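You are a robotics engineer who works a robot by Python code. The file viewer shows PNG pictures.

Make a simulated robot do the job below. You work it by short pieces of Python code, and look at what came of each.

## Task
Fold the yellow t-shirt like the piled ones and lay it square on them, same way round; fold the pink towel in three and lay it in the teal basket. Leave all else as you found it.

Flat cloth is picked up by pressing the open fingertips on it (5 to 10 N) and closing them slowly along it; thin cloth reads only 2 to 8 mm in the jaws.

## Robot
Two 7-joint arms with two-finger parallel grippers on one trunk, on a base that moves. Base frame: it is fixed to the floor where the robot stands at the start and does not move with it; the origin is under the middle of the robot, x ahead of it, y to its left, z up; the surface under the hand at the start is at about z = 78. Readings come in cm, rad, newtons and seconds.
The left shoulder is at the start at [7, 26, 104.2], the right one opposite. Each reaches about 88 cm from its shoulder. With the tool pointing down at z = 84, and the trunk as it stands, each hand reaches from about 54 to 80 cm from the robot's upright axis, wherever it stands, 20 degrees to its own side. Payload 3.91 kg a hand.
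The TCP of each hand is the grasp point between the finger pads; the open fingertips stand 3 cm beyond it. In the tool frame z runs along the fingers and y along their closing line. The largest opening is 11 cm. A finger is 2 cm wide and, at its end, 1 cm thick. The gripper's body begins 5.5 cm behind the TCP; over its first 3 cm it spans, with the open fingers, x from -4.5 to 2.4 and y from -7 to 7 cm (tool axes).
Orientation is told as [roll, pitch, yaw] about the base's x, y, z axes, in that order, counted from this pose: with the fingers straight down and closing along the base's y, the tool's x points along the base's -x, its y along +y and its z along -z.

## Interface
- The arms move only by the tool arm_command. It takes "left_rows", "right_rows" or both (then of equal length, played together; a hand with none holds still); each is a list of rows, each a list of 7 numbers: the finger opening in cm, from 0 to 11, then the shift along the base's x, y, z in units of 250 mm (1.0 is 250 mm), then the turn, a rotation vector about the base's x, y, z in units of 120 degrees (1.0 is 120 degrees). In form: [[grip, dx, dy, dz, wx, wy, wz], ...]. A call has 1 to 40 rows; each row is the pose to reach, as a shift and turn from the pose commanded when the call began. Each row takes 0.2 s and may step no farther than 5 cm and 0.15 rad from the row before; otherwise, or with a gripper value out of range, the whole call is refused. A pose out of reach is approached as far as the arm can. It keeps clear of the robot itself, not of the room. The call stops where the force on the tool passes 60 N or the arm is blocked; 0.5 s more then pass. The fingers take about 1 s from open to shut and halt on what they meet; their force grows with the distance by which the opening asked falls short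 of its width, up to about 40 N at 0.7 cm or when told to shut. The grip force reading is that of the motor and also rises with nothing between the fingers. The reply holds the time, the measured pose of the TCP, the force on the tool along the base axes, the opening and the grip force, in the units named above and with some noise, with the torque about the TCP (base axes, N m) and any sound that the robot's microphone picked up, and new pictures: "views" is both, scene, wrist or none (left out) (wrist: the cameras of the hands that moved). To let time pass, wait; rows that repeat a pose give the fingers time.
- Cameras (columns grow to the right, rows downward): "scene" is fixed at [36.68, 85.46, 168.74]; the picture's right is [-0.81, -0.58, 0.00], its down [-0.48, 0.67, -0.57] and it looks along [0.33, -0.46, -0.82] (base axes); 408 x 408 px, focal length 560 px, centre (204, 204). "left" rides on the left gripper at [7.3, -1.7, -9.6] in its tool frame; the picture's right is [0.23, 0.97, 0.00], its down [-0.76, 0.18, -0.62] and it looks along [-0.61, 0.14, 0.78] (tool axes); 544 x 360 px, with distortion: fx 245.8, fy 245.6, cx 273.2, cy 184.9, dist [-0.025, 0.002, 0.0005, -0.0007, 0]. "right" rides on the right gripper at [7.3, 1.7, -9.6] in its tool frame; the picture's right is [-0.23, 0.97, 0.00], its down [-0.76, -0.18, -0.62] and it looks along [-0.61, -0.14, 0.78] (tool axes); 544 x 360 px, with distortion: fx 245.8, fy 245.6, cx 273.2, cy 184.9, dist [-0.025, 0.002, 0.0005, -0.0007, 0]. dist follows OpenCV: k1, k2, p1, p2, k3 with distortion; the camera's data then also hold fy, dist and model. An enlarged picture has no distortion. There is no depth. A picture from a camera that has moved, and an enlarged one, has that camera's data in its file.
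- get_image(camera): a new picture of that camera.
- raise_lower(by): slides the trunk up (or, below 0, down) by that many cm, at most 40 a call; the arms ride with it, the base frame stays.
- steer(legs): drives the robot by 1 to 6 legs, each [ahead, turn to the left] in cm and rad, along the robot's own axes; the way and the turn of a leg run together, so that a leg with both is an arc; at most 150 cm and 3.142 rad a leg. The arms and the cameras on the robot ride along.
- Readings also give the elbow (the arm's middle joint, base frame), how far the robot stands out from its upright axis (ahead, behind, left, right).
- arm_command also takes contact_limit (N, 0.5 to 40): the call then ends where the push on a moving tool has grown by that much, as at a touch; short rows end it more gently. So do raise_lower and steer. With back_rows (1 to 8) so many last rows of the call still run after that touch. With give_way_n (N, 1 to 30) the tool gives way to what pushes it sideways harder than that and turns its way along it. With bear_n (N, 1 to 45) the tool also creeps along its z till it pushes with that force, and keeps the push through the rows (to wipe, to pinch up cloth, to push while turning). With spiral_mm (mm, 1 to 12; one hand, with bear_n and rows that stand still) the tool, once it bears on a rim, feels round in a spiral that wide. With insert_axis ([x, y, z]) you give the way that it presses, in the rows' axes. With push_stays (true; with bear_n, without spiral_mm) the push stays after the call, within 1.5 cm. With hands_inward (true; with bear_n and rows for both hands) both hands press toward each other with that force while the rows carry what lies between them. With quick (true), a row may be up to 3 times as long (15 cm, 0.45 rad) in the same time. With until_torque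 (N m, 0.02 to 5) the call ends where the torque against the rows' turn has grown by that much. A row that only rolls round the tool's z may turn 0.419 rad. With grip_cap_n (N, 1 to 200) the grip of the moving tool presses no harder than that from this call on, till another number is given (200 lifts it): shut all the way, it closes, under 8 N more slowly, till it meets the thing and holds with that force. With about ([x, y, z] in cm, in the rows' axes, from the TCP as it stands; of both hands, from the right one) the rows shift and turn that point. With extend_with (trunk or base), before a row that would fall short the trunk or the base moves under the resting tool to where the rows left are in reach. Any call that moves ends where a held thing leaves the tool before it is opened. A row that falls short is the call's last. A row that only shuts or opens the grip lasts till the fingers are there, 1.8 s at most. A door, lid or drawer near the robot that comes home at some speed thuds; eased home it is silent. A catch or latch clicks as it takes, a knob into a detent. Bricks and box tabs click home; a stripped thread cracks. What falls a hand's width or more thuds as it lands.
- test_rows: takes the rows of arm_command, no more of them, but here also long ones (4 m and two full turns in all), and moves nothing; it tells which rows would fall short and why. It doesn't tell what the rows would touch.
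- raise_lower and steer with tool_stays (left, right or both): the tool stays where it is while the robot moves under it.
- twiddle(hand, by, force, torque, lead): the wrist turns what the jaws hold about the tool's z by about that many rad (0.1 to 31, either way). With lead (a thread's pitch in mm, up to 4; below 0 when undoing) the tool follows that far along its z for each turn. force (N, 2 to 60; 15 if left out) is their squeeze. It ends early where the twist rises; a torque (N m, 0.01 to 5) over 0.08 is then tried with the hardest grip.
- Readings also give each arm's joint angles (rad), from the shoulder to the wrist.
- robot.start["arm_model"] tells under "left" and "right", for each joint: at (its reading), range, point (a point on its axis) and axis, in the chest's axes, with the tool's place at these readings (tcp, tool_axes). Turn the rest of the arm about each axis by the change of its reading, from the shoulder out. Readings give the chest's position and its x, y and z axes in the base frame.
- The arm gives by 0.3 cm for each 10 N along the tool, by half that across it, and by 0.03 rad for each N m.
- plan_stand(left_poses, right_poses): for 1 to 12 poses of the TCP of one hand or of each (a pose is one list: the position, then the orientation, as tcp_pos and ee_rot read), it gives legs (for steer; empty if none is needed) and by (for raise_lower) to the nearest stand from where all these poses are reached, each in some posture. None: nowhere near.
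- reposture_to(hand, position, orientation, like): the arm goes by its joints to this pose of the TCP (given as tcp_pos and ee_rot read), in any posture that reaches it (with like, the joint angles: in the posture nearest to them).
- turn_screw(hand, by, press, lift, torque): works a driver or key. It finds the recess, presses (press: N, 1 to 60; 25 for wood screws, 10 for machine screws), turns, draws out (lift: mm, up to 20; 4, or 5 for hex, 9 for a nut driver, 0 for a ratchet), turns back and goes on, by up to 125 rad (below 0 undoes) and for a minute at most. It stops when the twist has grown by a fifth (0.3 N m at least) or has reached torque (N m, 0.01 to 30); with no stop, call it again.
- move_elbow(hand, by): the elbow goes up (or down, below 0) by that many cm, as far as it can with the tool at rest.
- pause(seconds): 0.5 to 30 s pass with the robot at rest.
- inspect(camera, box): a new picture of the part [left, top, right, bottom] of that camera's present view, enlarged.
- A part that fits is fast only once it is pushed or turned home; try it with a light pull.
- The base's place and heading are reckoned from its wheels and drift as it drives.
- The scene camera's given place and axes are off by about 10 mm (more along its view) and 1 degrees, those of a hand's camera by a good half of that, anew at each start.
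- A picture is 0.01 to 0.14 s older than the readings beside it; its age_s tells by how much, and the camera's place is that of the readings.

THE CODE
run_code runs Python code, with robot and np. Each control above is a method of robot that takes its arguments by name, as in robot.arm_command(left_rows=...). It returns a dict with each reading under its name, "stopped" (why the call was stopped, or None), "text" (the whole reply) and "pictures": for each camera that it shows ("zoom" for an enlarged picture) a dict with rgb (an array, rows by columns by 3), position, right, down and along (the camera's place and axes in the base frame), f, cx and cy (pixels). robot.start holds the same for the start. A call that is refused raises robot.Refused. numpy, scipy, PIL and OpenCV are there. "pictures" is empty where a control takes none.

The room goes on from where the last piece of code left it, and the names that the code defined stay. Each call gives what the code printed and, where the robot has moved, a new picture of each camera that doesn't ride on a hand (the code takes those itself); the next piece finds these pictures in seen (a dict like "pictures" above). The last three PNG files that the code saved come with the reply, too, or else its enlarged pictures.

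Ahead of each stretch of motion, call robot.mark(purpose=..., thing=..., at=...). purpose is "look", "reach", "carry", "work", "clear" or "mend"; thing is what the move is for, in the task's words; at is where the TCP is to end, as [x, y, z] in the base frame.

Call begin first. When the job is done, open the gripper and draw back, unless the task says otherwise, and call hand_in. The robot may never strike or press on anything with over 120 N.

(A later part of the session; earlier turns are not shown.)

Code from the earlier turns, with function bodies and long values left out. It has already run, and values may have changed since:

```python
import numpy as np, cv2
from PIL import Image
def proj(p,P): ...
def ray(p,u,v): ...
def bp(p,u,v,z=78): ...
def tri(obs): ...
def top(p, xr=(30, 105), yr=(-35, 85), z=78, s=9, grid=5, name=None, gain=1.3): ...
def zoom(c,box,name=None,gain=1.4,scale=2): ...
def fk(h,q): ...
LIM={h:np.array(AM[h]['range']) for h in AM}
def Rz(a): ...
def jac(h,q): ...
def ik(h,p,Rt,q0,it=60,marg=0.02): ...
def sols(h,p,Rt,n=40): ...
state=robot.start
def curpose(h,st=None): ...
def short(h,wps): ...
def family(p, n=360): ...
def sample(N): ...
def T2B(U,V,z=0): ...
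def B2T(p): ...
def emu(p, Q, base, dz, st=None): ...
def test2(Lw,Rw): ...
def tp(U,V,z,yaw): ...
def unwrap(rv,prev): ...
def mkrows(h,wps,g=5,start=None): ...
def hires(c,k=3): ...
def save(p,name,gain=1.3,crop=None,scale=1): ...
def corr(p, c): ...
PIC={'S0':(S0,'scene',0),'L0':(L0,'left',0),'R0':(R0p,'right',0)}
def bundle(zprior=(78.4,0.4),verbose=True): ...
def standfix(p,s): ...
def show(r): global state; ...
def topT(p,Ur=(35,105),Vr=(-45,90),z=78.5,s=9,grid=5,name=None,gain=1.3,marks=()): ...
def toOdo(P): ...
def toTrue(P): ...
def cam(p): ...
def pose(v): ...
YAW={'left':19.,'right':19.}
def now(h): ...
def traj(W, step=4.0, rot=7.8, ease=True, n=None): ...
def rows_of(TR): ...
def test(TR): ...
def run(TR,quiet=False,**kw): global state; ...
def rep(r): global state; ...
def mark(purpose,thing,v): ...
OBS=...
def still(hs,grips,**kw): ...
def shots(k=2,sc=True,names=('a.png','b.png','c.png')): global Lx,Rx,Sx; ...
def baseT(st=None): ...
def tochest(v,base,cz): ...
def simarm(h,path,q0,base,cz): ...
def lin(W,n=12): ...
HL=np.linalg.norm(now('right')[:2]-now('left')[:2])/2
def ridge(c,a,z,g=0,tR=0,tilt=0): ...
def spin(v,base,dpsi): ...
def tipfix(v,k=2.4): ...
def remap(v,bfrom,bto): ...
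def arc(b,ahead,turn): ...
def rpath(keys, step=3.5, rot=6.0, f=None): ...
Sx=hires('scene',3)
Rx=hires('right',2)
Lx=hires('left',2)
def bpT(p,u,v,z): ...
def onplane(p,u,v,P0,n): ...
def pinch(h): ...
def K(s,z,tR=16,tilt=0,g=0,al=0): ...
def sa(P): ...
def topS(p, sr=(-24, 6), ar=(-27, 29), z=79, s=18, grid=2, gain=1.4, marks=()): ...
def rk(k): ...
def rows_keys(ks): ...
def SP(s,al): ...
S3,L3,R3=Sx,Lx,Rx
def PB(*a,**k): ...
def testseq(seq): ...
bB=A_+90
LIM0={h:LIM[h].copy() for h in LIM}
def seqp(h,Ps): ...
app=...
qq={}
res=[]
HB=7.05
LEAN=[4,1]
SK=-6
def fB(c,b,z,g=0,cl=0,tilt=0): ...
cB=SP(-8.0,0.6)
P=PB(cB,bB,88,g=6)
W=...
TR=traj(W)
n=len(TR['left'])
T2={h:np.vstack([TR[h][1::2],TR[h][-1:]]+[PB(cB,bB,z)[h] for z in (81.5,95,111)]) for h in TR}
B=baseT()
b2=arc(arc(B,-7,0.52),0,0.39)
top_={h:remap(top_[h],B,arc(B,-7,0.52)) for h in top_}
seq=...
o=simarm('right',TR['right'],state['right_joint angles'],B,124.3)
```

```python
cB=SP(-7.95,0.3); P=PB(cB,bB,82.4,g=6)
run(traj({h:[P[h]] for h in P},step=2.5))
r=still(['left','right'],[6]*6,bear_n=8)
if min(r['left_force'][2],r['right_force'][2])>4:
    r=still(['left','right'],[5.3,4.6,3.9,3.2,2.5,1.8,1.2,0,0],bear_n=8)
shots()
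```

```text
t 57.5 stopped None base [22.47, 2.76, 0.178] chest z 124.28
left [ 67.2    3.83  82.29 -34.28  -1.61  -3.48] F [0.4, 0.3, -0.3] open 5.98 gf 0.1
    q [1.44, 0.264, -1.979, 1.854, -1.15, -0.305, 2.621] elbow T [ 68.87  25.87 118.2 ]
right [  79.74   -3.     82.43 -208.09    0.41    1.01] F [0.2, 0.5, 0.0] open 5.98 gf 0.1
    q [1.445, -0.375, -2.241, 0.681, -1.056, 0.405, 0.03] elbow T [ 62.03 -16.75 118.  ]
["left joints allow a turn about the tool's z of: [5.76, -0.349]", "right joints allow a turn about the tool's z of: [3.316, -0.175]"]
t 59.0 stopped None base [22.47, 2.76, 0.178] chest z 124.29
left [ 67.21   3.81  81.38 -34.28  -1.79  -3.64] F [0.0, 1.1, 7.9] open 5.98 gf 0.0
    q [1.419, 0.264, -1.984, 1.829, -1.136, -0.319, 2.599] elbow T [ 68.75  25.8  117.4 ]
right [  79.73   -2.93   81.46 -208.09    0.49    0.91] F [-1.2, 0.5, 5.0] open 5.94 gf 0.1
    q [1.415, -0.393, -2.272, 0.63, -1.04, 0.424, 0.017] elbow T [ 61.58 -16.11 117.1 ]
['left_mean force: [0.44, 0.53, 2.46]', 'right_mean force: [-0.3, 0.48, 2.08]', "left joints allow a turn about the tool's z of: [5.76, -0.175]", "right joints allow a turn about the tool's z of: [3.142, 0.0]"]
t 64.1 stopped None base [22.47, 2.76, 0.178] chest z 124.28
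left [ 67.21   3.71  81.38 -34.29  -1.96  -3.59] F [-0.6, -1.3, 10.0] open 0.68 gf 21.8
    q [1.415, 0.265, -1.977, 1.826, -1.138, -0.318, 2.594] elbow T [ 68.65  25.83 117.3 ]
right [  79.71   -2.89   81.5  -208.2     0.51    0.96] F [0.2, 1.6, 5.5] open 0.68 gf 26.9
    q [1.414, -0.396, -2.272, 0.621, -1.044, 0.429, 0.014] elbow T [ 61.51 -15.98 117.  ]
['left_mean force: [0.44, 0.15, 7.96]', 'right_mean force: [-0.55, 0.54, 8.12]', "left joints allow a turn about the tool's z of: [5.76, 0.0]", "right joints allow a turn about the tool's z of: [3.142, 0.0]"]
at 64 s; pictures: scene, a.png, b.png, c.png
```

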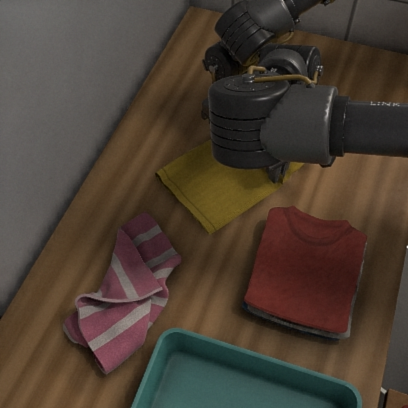

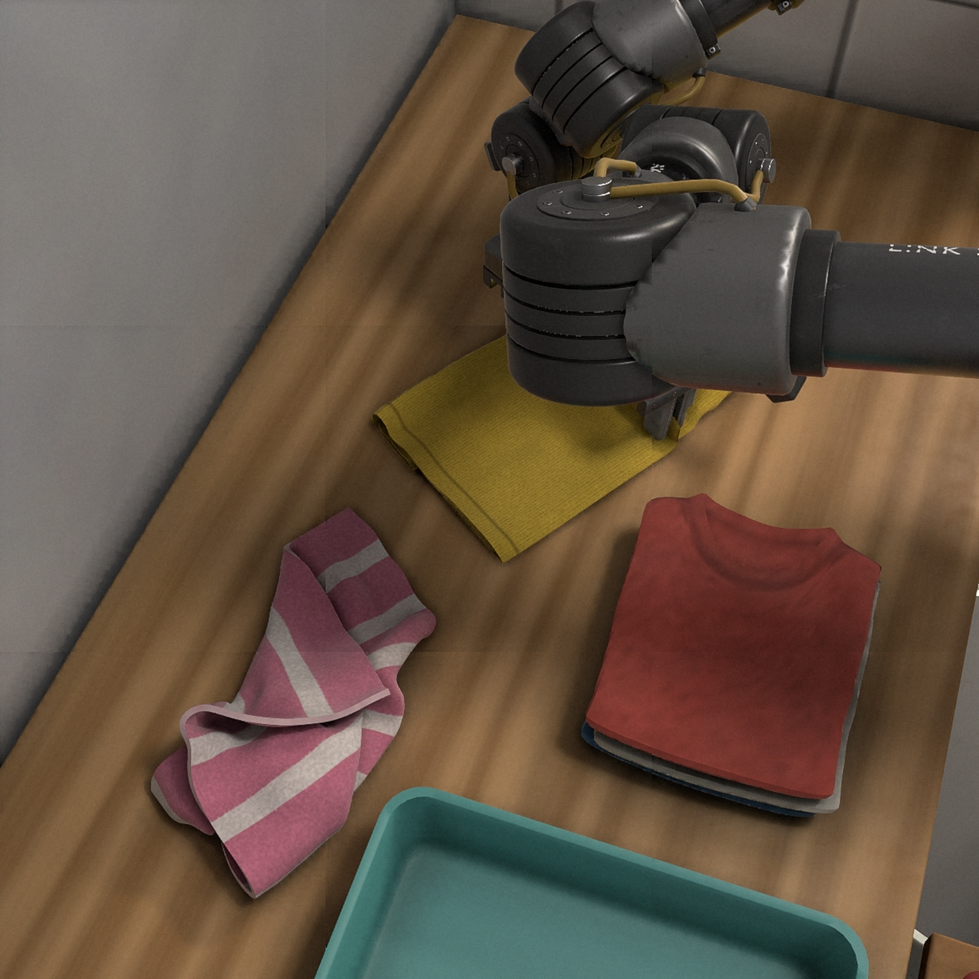

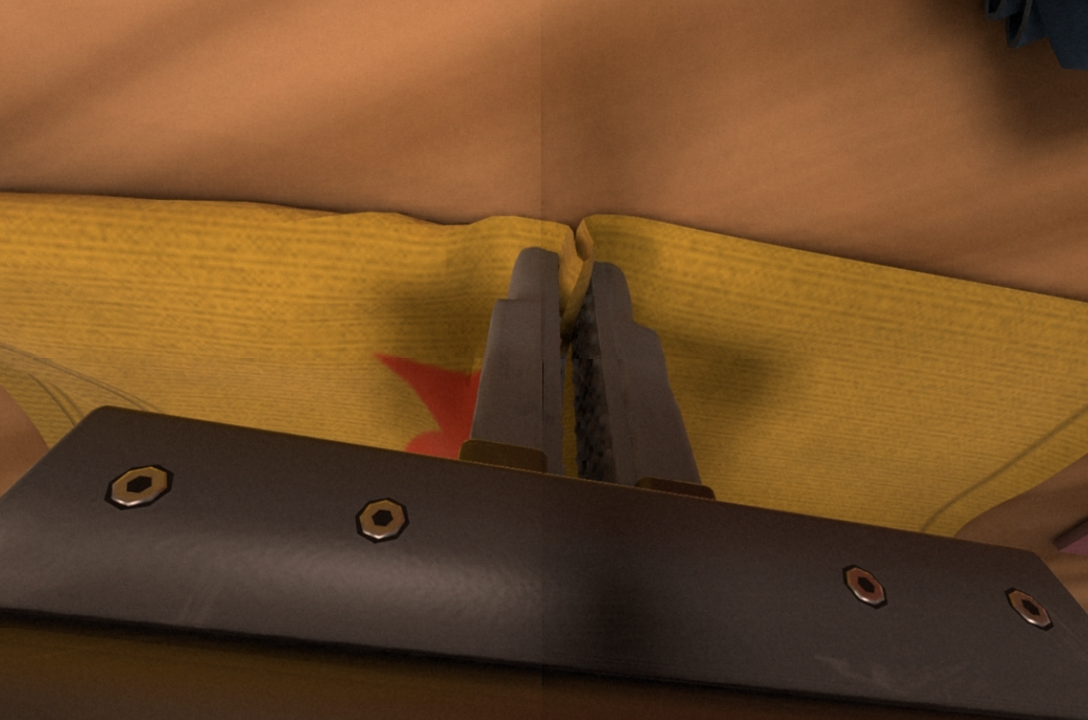

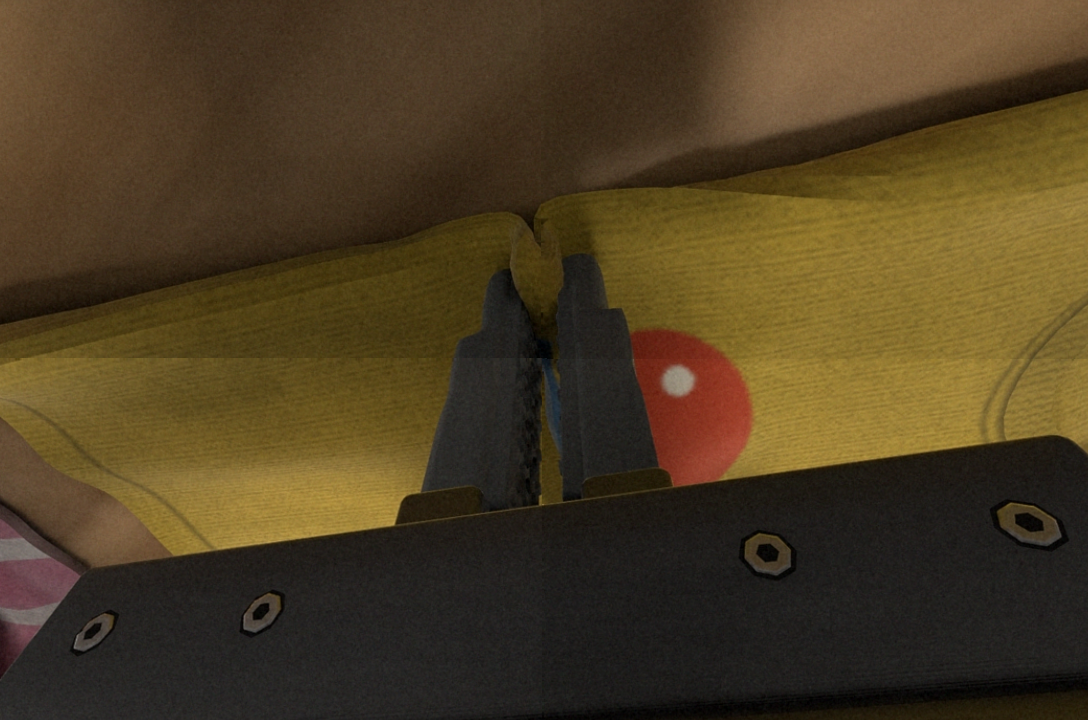

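```python
def KB(c,b,z,cl=0,tilt=0,g=0): return (c[0],c[1],b,z,cl,tilt,g)
HL_A=HL; HL=HB
TR=rpath([KB(cB,bB,81.5),KB(cB,bB,95),KB(cB+[-1,0],bB,110.5)],step=2.8,f=fB); print(len(TR['left']),test(TR))
mark('carry','yellow t-shirt',PB((56.6,31.6),1.5,88.2)['left'])
run(TR); shots()
```

```text
13 every row is in reach
t 67.1 stopped None base [22.48, 2.76, 0.178] chest z 124.29
left [ 66.25   3.88 110.11 -34.29  -1.8   -3.35] F [1.1, 0.1, -0.7] open 0.68 gf 21.8
    q [2.119, 0.312, -1.843, 2.145, -1.196, 0.319, 2.897] elbow T [ 64.15  27.91 142.8 ]
right [  78.84   -3.01  110.09 -208.2     0.41    1.01] F [-0.8, 0.4, -0.5] open 0.68 gf 27.4
    q [2.026, -0.269, -2.049, 1.049, -1.26, 0.695, 0.148] elbow T [ 60.68 -20.11 138.7 ]
["left joints allow a turn about the tool's z of: [5.934, 0.0]", "right joints allow a turn about the tool's z of: [2.967, -2.269]"]
at 68 s; pictures: scene, a.png, b.png, c.png
```

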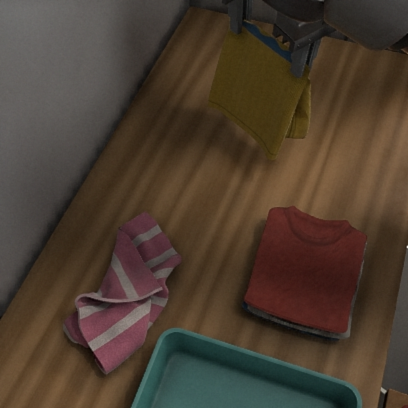

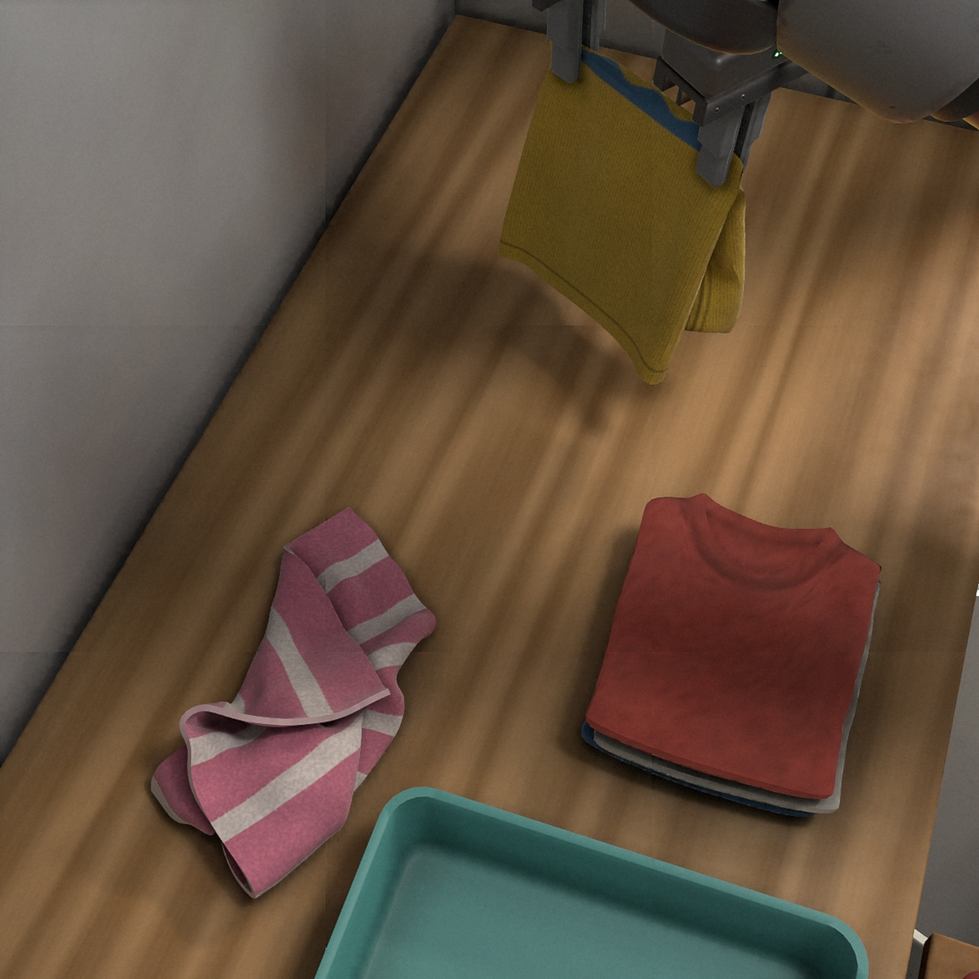

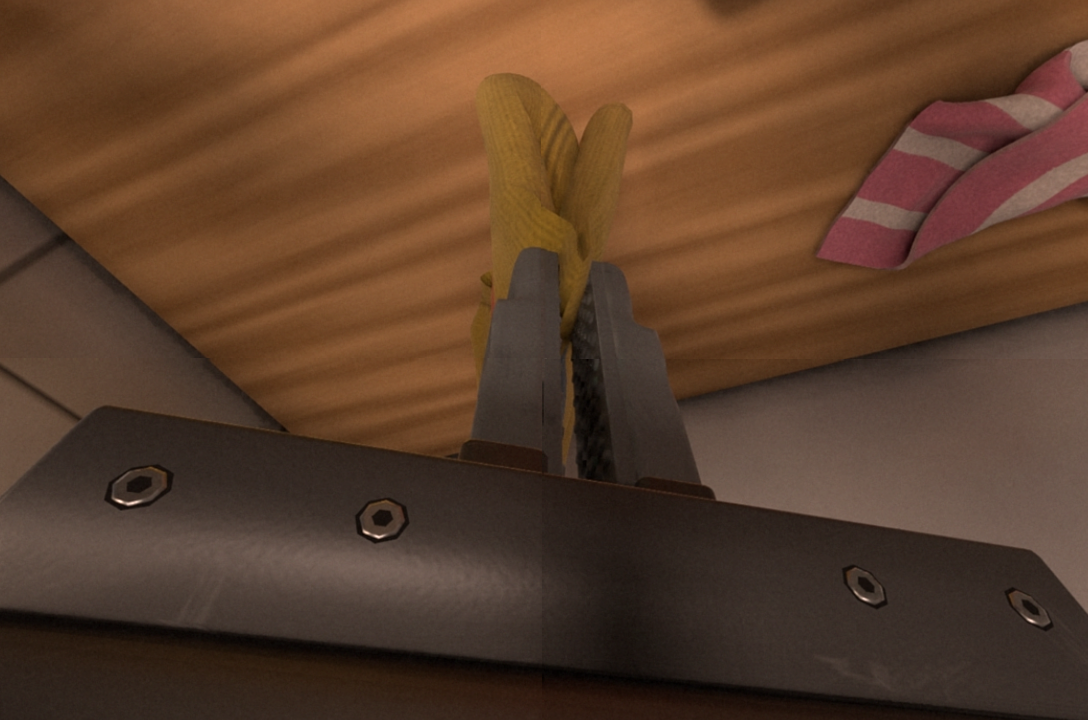

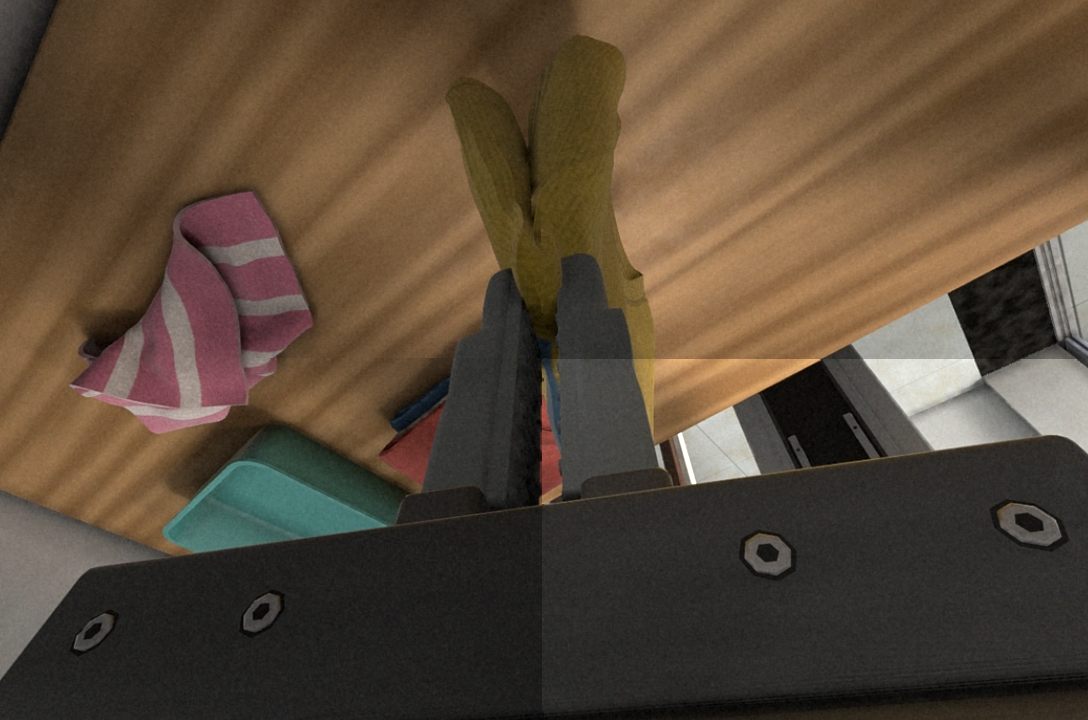

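```python
def steer(legs,**kw):
    h0=state['robot x, y, heading'][2]
    r=robot.steer(legs=legs,**kw)
    if not kw.get('tool_stays'):
        for h in YAW: YAW[h]+=np.degrees(r['robot x, y, heading'][2]-h0)
    rep(r); print('baseT',baseT(),r['stands out']); return r
r=steer([[-7,0.52]])
if not r['stopped']: r=steer([[0,0.39]],tool_stays='both')
shots()
```

```text
t 70.2 stopped None base [15.99, -0.56, 0.692] chest z 124.3
left [ 50.04  23.27 110.12  -4.66   0.22  -3.64] F [0.7, 0.7, -0.6] open 0.68 gf 21.7
    q [2.117, 0.309, -1.843, 2.142, -1.197, 0.323, 2.902] elbow T [ 36.73  43.2  142.8 ]
right [  64.41   23.4   110.14 -178.8    -0.02    1.09] F [-0.7, 0.0, -0.6] open 0.68 gf 26.5
    q [2.026, -0.267, -2.047, 1.051, -1.258, 0.693, 0.147] elbow T [ 57.01  -0.41 138.8 ]
baseT [15.01 -4.39 24.14] [65.0, 28.0, 42.0, 33.0]
t 75.0 stopped None base [16.19, -0.53, 1.073] chest z 124.28
left [ 50.43  22.88 110.07  -5.41   0.17  -3.64] F [0.5, 0.8, -0.5] open 0.68 gf 21.9
    q [2.091, -0.122, -1.808, 1.707, -1.164, 0.414, 2.548] elbow T [ 29.68  36.85 142.1 ]
right [  64.77   22.87  110.11 -179.43    0.1     0.98] F [-0.8, 0.1, -0.5] open 0.68 gf 26.1
    q [2.04, 0.351, -1.932, 1.669, -1.326, 0.433, 0.51] elbow T [ 69.13  -0.87 139.9 ]
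baseT [15.21 -4.41 45.97] [60.0, 28.0, 32.0, 44.0]
at 76 s; pictures: scene, a.png, b.png, c.png
```

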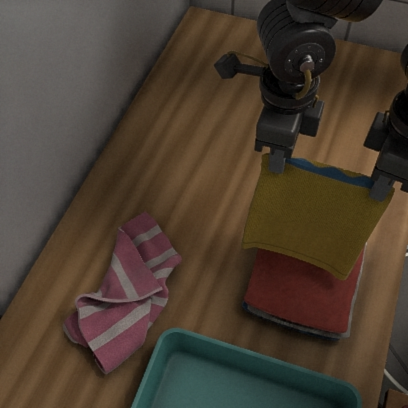

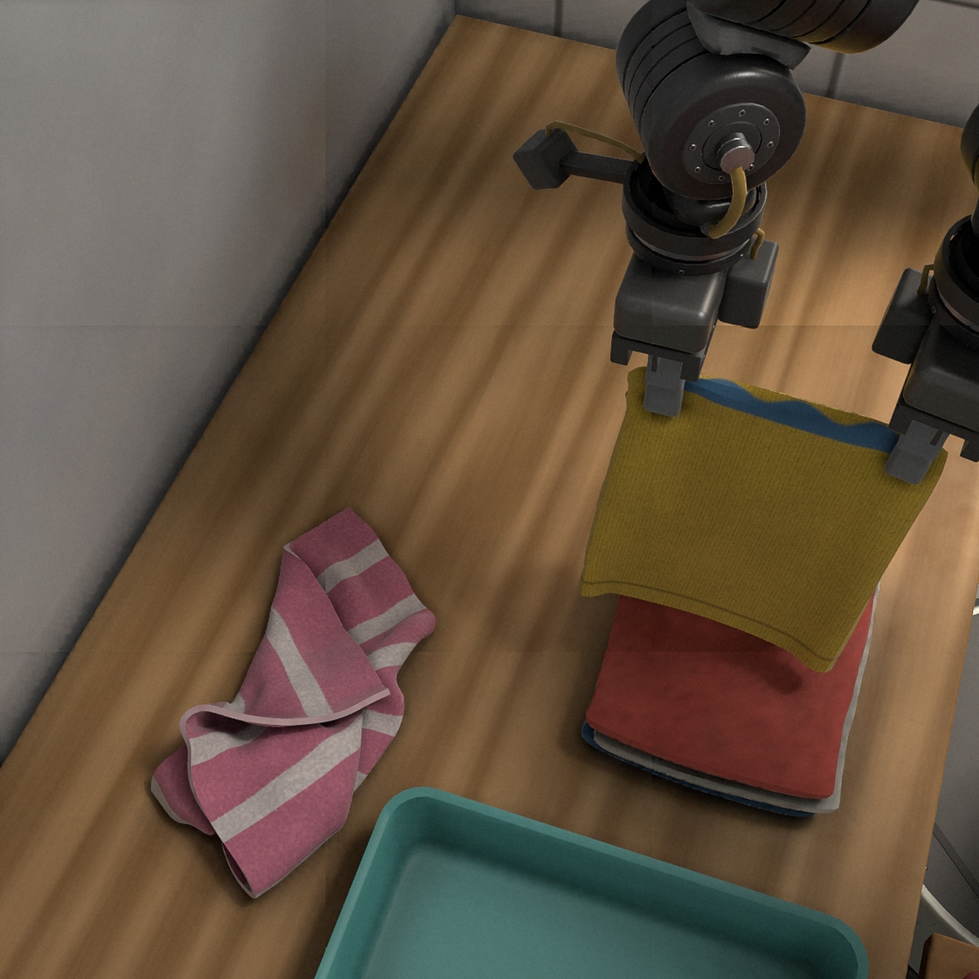

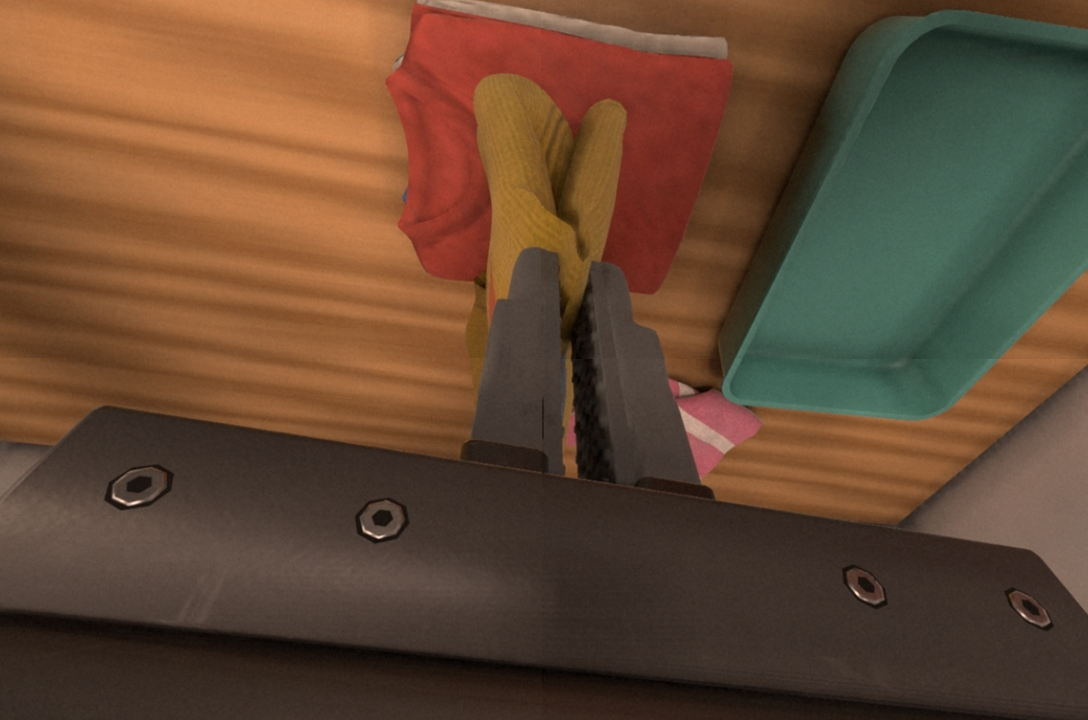

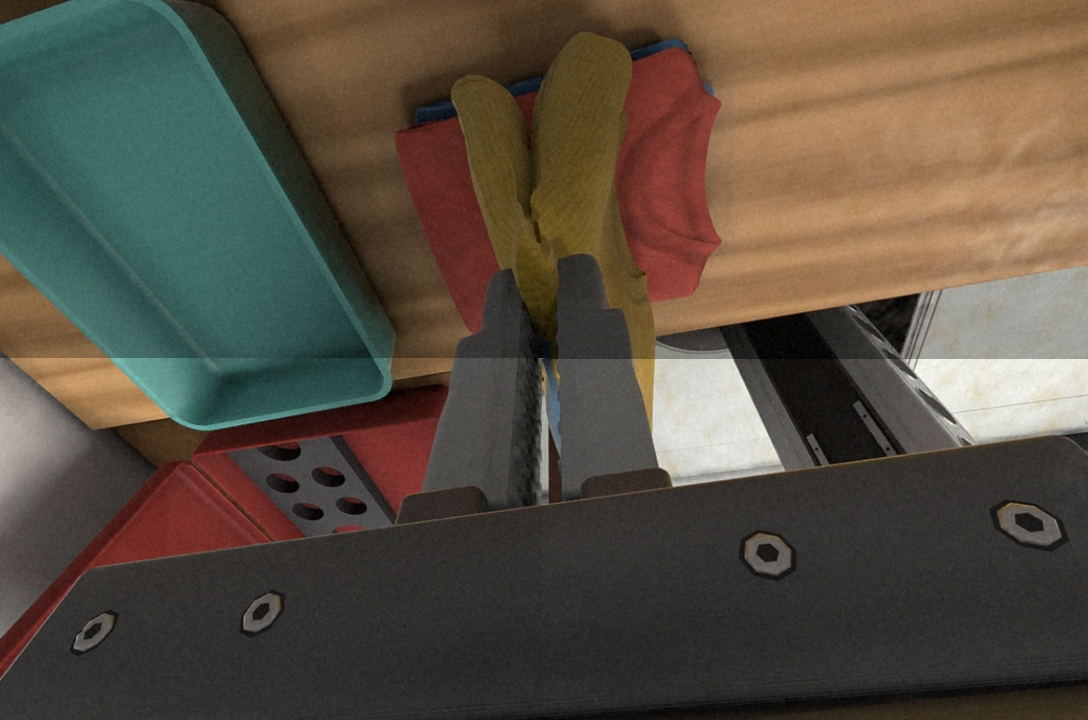

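```python
S4,L4,R4=Sx,Lx,Rx
PIC.update(L4=(L4,'left',2),R4=(R4,'right',2))
OBS+=[('L4','p_colN',386,79),('L4','p_colF',398,225),('R4','p_colF',722,101),('R4','p_colN',722,241),('L4','p_fN',733,64),('L4','p_fF',655,292),('R4','p_fF',396,133),('L4','p_shN',415,7),('R4','p_shN',694,295),('L4','x_tC',762,425),('R4','tcLN',95,430)]
OBS=[o for o in OBS if (o[0],o[1]) not in (('R0','hemLst'),('S0','colL'),('R1','shL'),('R1','colL'))]
C,zt,zp,ST,PT=bundle(zprior=(78.3,0.1)); SF=ST[2].copy()
for n in ('p_fF','p_fN','p_shF','p_shN','p_colF','p_colN'): print(n,B2T(PT[n]))
print(now('left'),now('right'),baseT())
Image.fromarray(np.hstack([topT(cam(L4),Ur=(42,72),Vr=(5,40),z=zp,s=16,grid=2),topT(cam(R4),Ur=(42,72),Vr=(5,40),z=zp,s=16,grid=2)])).save('a.png')
Sc=cam(S4)
print('hem near',tri([(Sc,825/.8,668/.8),(cam(L4),610,100)]),'far',tri([(Sc,582/.8,593/.8),(cam(R4),465,76)]))
print(B2T(tri([(Sc,825/.8,668/.8),(cam(L4),610,100)])[0]),B2T(tri([(Sc,582/.8,593/.8),(cam(R4),465,76)])[0]))
print('collar side',bpT(cam(L4),480,85,88),bpT(cam(R4),625,55,88))
```

```text
cost 27.748260203921664 zt 78.31864883953104 zp 83.05505935362108 {'scene': array([ 0.24, -0.2 , -0.98, -0.32,  0.18,  0.69]), 'left': array([-0.41,  0.36,  0.68, -0.22, -0.5 , -0.38]), 'right': array([ 0.08, -0.02,  0.88, -0.5 , -0.4 , -0.14])} {1: array([-0.39,  0.14, -0.01]), 2: array([-0.3 ,  0.18,  0.14])}
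[('S0', 'neckL', [-1.5, -0.8]), ('S0', 'p_colF', [-0.2, -3.7]), ('R1', 'slLtip', [0.3, 1.5]), ('L1', 'x_tC', [0.1, 2.1])]
p_fF [64.97 33.28 83.18]
p_fN [47.85 33.01 83.2 ]
p_shF [65.97 14.2  83.11]
p_shN [47.78 13.83 83.06]
p_colF [62.06 11.72 82.9 ]
p_colN [51.97 11.6  82.87]
[ 50.37  22.79 110.07  -5.26   0.18  -3.64   0.  ] [  64.71   22.81  110.11 -179.29    0.1     0.98    0.  ] [15.22 -4.59 46.11]
hem near (array([41.66, 38.23, 86.55]), [array([1.4, 1.2]), array([-1. ,  1.7])]) far (array([58.15, 43.74, 88.48]), [array([-0.6, -0. ]), array([0.3, 0.5])])
[50.36 25.71 86.55] [67.72 26.61 88.48]
collar side [50.23 18.22 88.  ] [66.78 18.06 88.  ]
at 76 s; pictures: a.png
```

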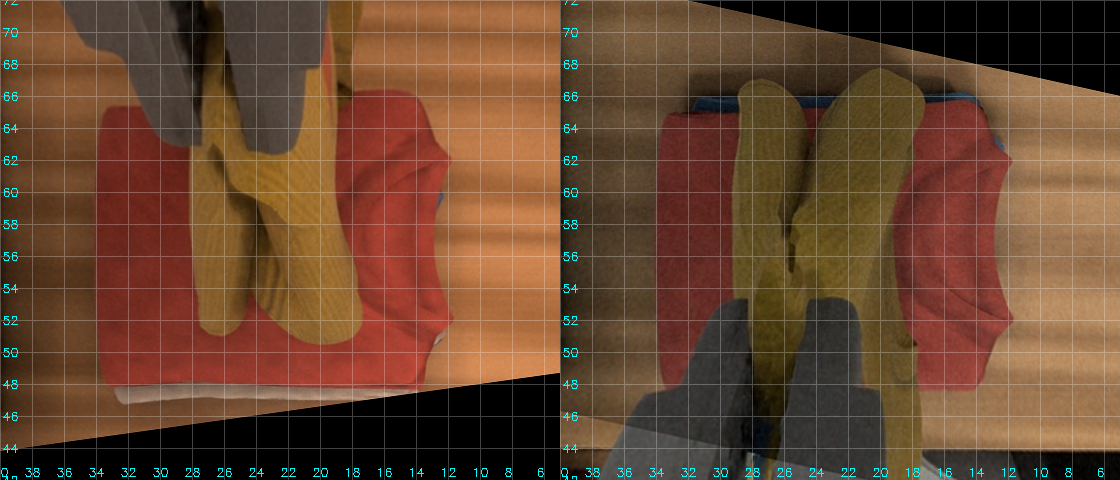

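```python
l,r_=pinch('left'),pinch('right'); c0=(l+r_)[:2]/2; b0=np.degrees(np.arctan2(*(r_-l)[[1,0]])); print(c0,b0,np.linalg.norm(r_-l)/2)
for tl in (25,20,15,10):
    keys=[KB(c0,b0,110.1),KB((56,13),1,109.6),KB((55.8,8.6),1.3,106.6),KB((55.9,13),1.3,105.2),KB((56.2,22.5),1.3,97,tilt=tl*.4),KB((56.4,30.6),1.3,88.6,tilt=tl)]
    TR=rpath(keys,step=2.2,f=fB); t_=test(TR); print(tl,len(TR['left']),t_[:300])
    if 'every' in t_: break
```

```text
[57.6  22.81] 0.07532417244751279 7.072486852492863
25 23 right hand would fall short: row 22, 23 (row 22: joint 3 at its end (1 is at the shoulder); short by 1.7 cm and 0.052 rad; another posture of the arm reaches the last pose; with extend_with the robot looks for a place from which the rows are in reach)
20 23 right hand would fall short: row 23 (row 23: joint 3 at its end (1 is at the shoulder); short by 0.8 cm and 0.017 rad; another posture of the arm reaches the last pose; with extend_with the robot looks for a place from which the rows are in reach)
15 23 every row is in reach
at 76 s; pictures: scene
```

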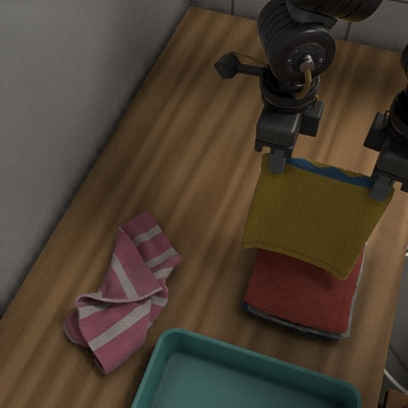

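```python
keys=[KB(c0,b0,110.1),KB((56,13),1,109.6),KB((55.8,8.6),1.3,106.6),KB((55.9,13),1.3,105.2),KB((56.0,17),1.3,101.9,tilt=2)]
TR=rpath(keys,step=2.2,f=fB)
run(TR); shots()
Image.fromarray(np.hstack([topT(cam(Lx),Ur=(42,72),Vr=(5,40),z=83.6,s=16,grid=2),topT(cam(Rx),Ur=(42,72),Vr=(5,40),z=83.6,s=16,grid=2)])).save('d.png')
save(Sx,'a.png',crop=(650,450,1224,1100),scale=1.4)
```

```text
t 79.4 stopped None base [16.19, -0.53, 1.073] chest z 124.2
left [ 48.83  16.87 101.86  -4.42  -1.9   -3.76] F [0.5, 0.7, -0.4] open 0.68 gf 21.7
    q [1.901, -0.209, -1.789, 1.796, -1.162, 0.199, 2.719] elbow T [ 33.3   35.89 135.3 ]
right [  63.1    17.22  101.86 -178.75   -2.03    0.93] F [-0.6, -0.2, -0.3] open 0.68 gf 26.9
    q [1.984, 0.421, -2.077, 1.929, -1.154, 0.276, 0.668] elbow T [ 71.22  -2.73 137.1 ]
["left joints allow a turn about the tool's z of: [3.665, -0.349]", "right joints allow a turn about the tool's z of: [2.269, -3.665]"]
at 80 s; pictures: scene, c.png, d.png, a.png
```

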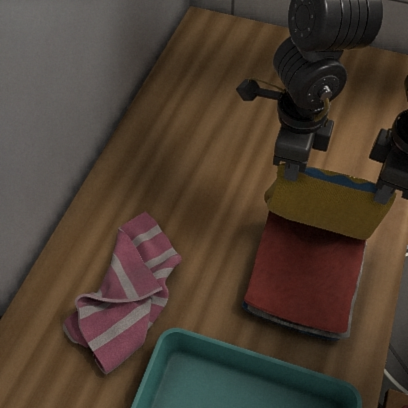

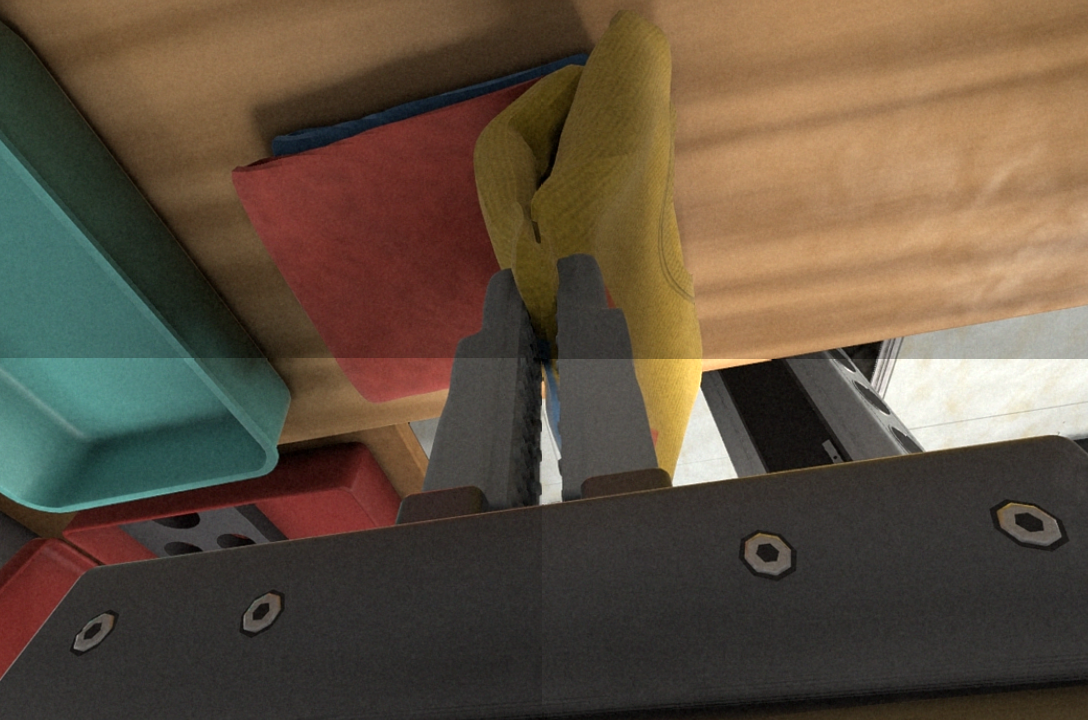

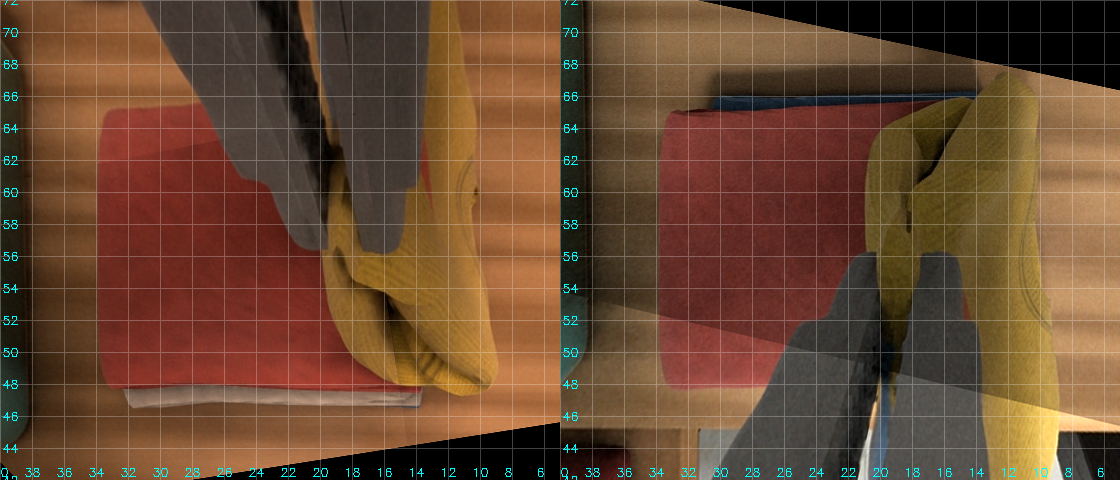

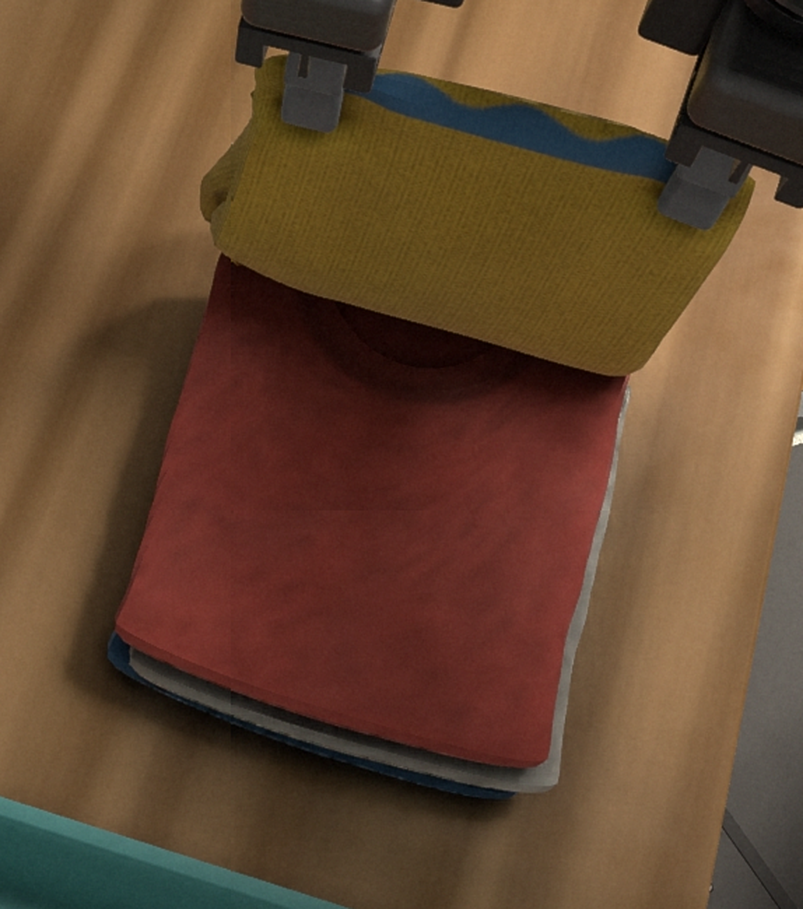

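```python
keys=[KB((56.0,17),1.3,101.9,tilt=2),KB((56.2,24),1.3,96.8,tilt=7),KB((56.4,30.6),1.3,88.7,tilt=12)]
TR=rpath(keys,step=2.0,f=fB); print(test(TR))
run(TR); shots()
def piletop(z=84.5): Image.fromarray(np.hstack([topT(cam(Lx),Ur=(42,72),Vr=(5,40),z=z,s=16,grid=2),topT(cam(Rx),Ur=(42,72),Vr=(5,40),z=z,s=16,grid=2)])).save('d.png')
save(Sx,'a.png',crop=(650,450,1224,1100),scale=1.4);save(Lx,'b.png');save(Rx,'c.png')
```

```text
every row is in reach
t 82.5 stopped None base [16.19, -0.53, 1.073] chest z 124.13
left [ 49.11  30.95  88.67  -4.71 -11.91  -4.75] F [0.5, 0.7, 0.4] open 0.68 gf 21.3
    q [1.618, 0.082, -2.018, 1.567, -0.93, 0.155, 2.192] elbow T [ 27.6   46.07 124.6 ]
right [  63.4    31.24   88.74 -178.37  -11.83    0.76] F [-0.4, -0.9, 1.5] open 0.68 gf 26.4
    q [1.641, -0.136, -2.332, 0.935, -1.161, 0.576, 0.298] elbow T [ 59.42  14.3  124.6 ]
["left joints allow a turn about the tool's z of: [5.411, -0.873]", "right joints allow a turn about the tool's z of: [2.967, -3.491]"]
at 83 s; pictures: scene, a.png, b.png, c.png
```

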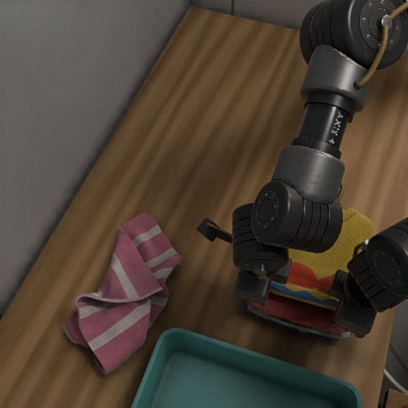

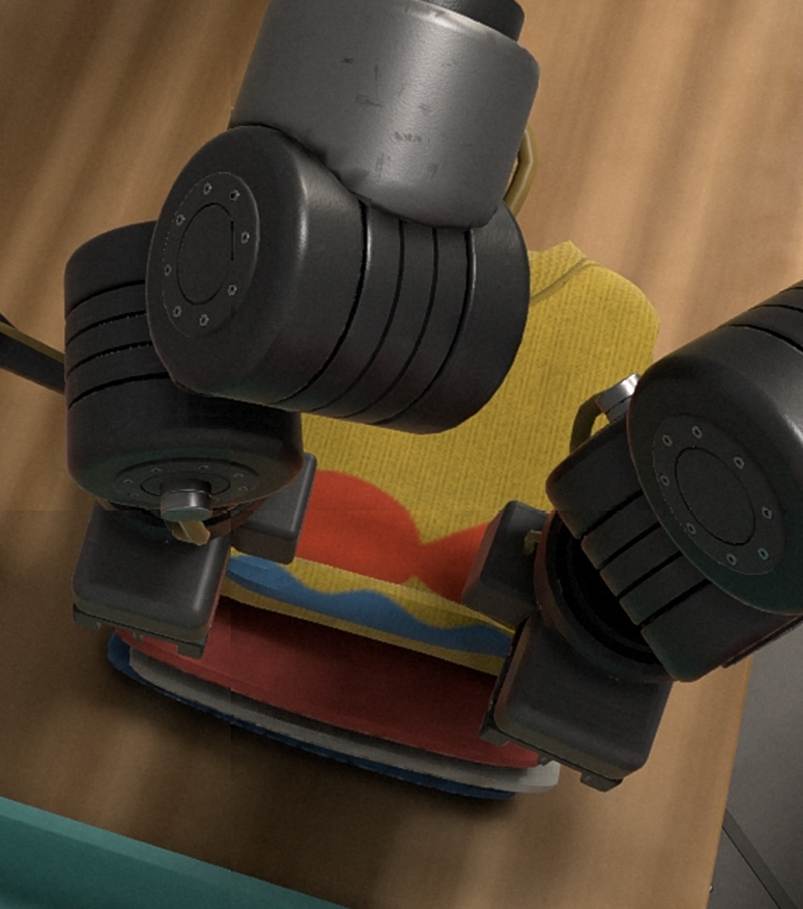

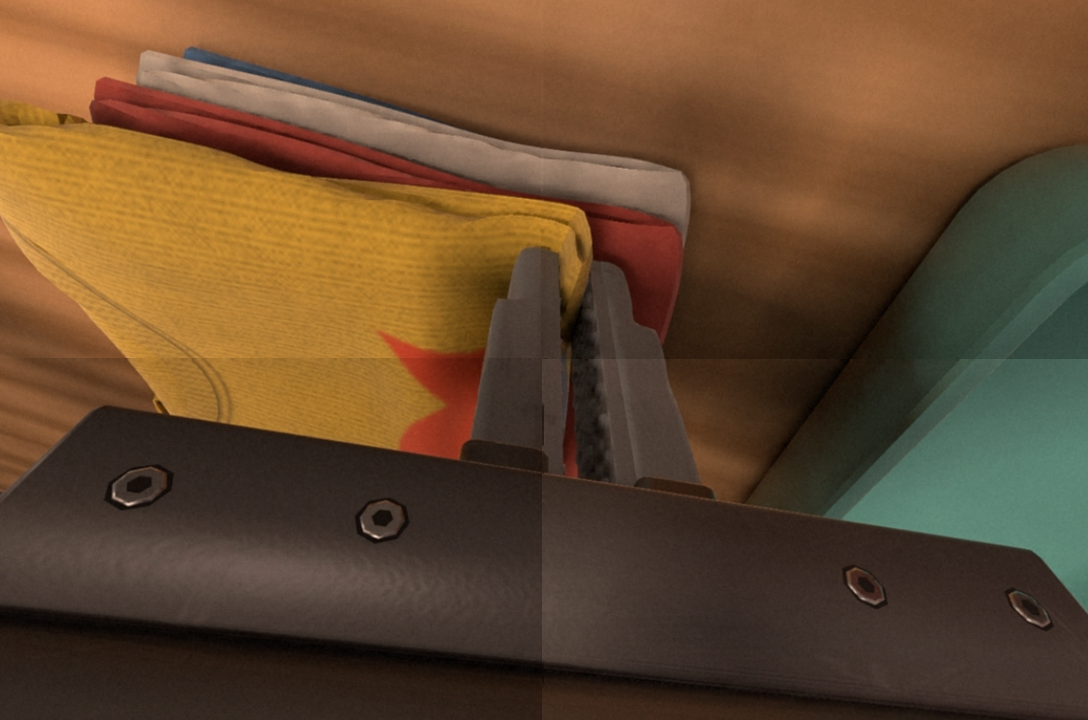

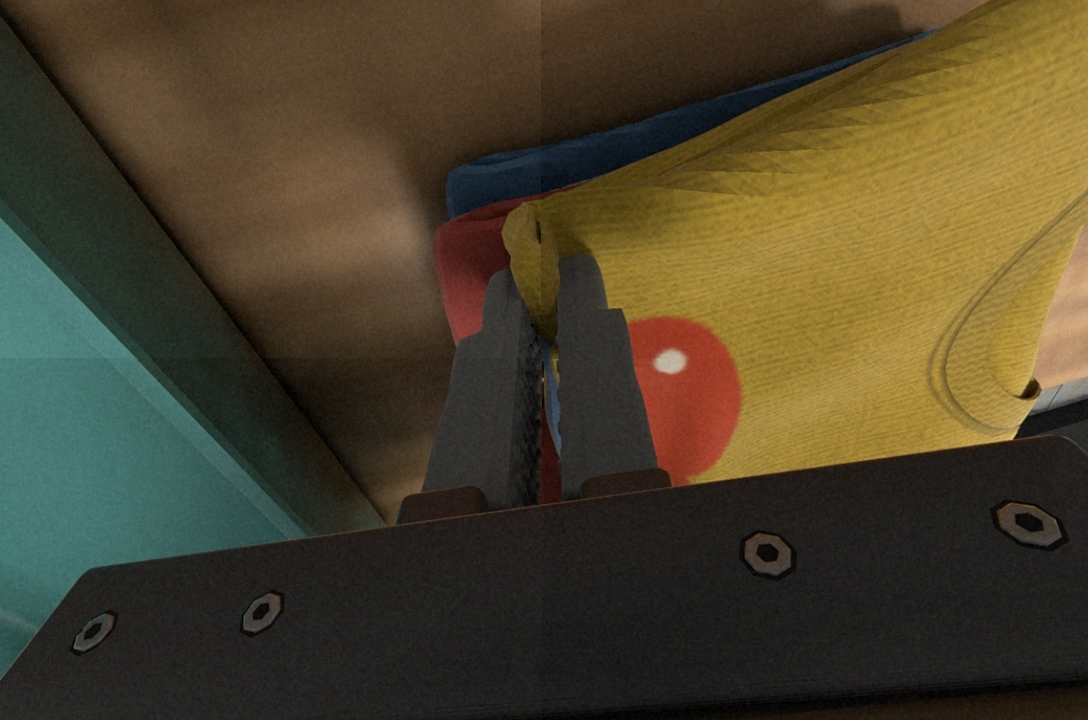

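```python
Lc,Rc,Sc=cam(Lx),cam(Rx),cam(Sx)
X,e=tri([(Sc,650+571/1.4,450+241/1.4),(Rc,1041,385)]);print('collar tip near',B2T(X),e)
X,e=tri([(Lc,378,331),(Rc,690,478)]);print('?',B2T(X),e)
for z in (84,85,86): print(z,'scene tip',bpT(Sc,650+571/1.4,450+241/1.4,z),'sh',bpT(Sc,650+660/1.4,450+325/1.4,z),'L far tip',bpT(Lc,153,402,z),'L hem',bpT(Lc,0,103,z))
Image.fromarray(np.vstack([np.hstack([topT(Lc,Ur=(42,72),Vr=(4,40),z=85,s=15,grid=2),topT(Rc,Ur=(42,72),Vr=(4,40),z=85,s=15,grid=2)]),np.hstack([topT(Sc,Ur=(42,72),Vr=(4,40),z=85,s=15,grid=2),topT(cam(S3),Ur=(42,72),Vr=(4,40),z=83.05,s=15,grid=2)])])).save('d.png')
zoom('left',[0,20,150,120],'z.png');
```

```text
collar tip near [51.73 10.16 85.32] [array([-0.5, -1.7]), array([-3.2,  0.6])]
? [52.44 25.52 85.73] [array([29.8, -0.2]), array([23.2,  3.4])]
84 scene tip [51.59  9.3  84.  ] sh [47.17 12.35 84.  ] L far tip [63.91  9.45 84.  ] L hem [48.79 10.7  84.  ]
85 scene tip [51.66 10.04 85.  ] sh [47.29 13.06 85.  ] L far tip [62.25 11.09 85.  ] L hem [48.25 12.25 85.  ]
86 scene tip [51.73 10.78 86.  ] sh [47.41 13.76 86.  ] L far tip [60.59 12.73 86.  ] L hem [47.71 13.8  86.  ]
at 83 s; pictures: d.png, z.png
```

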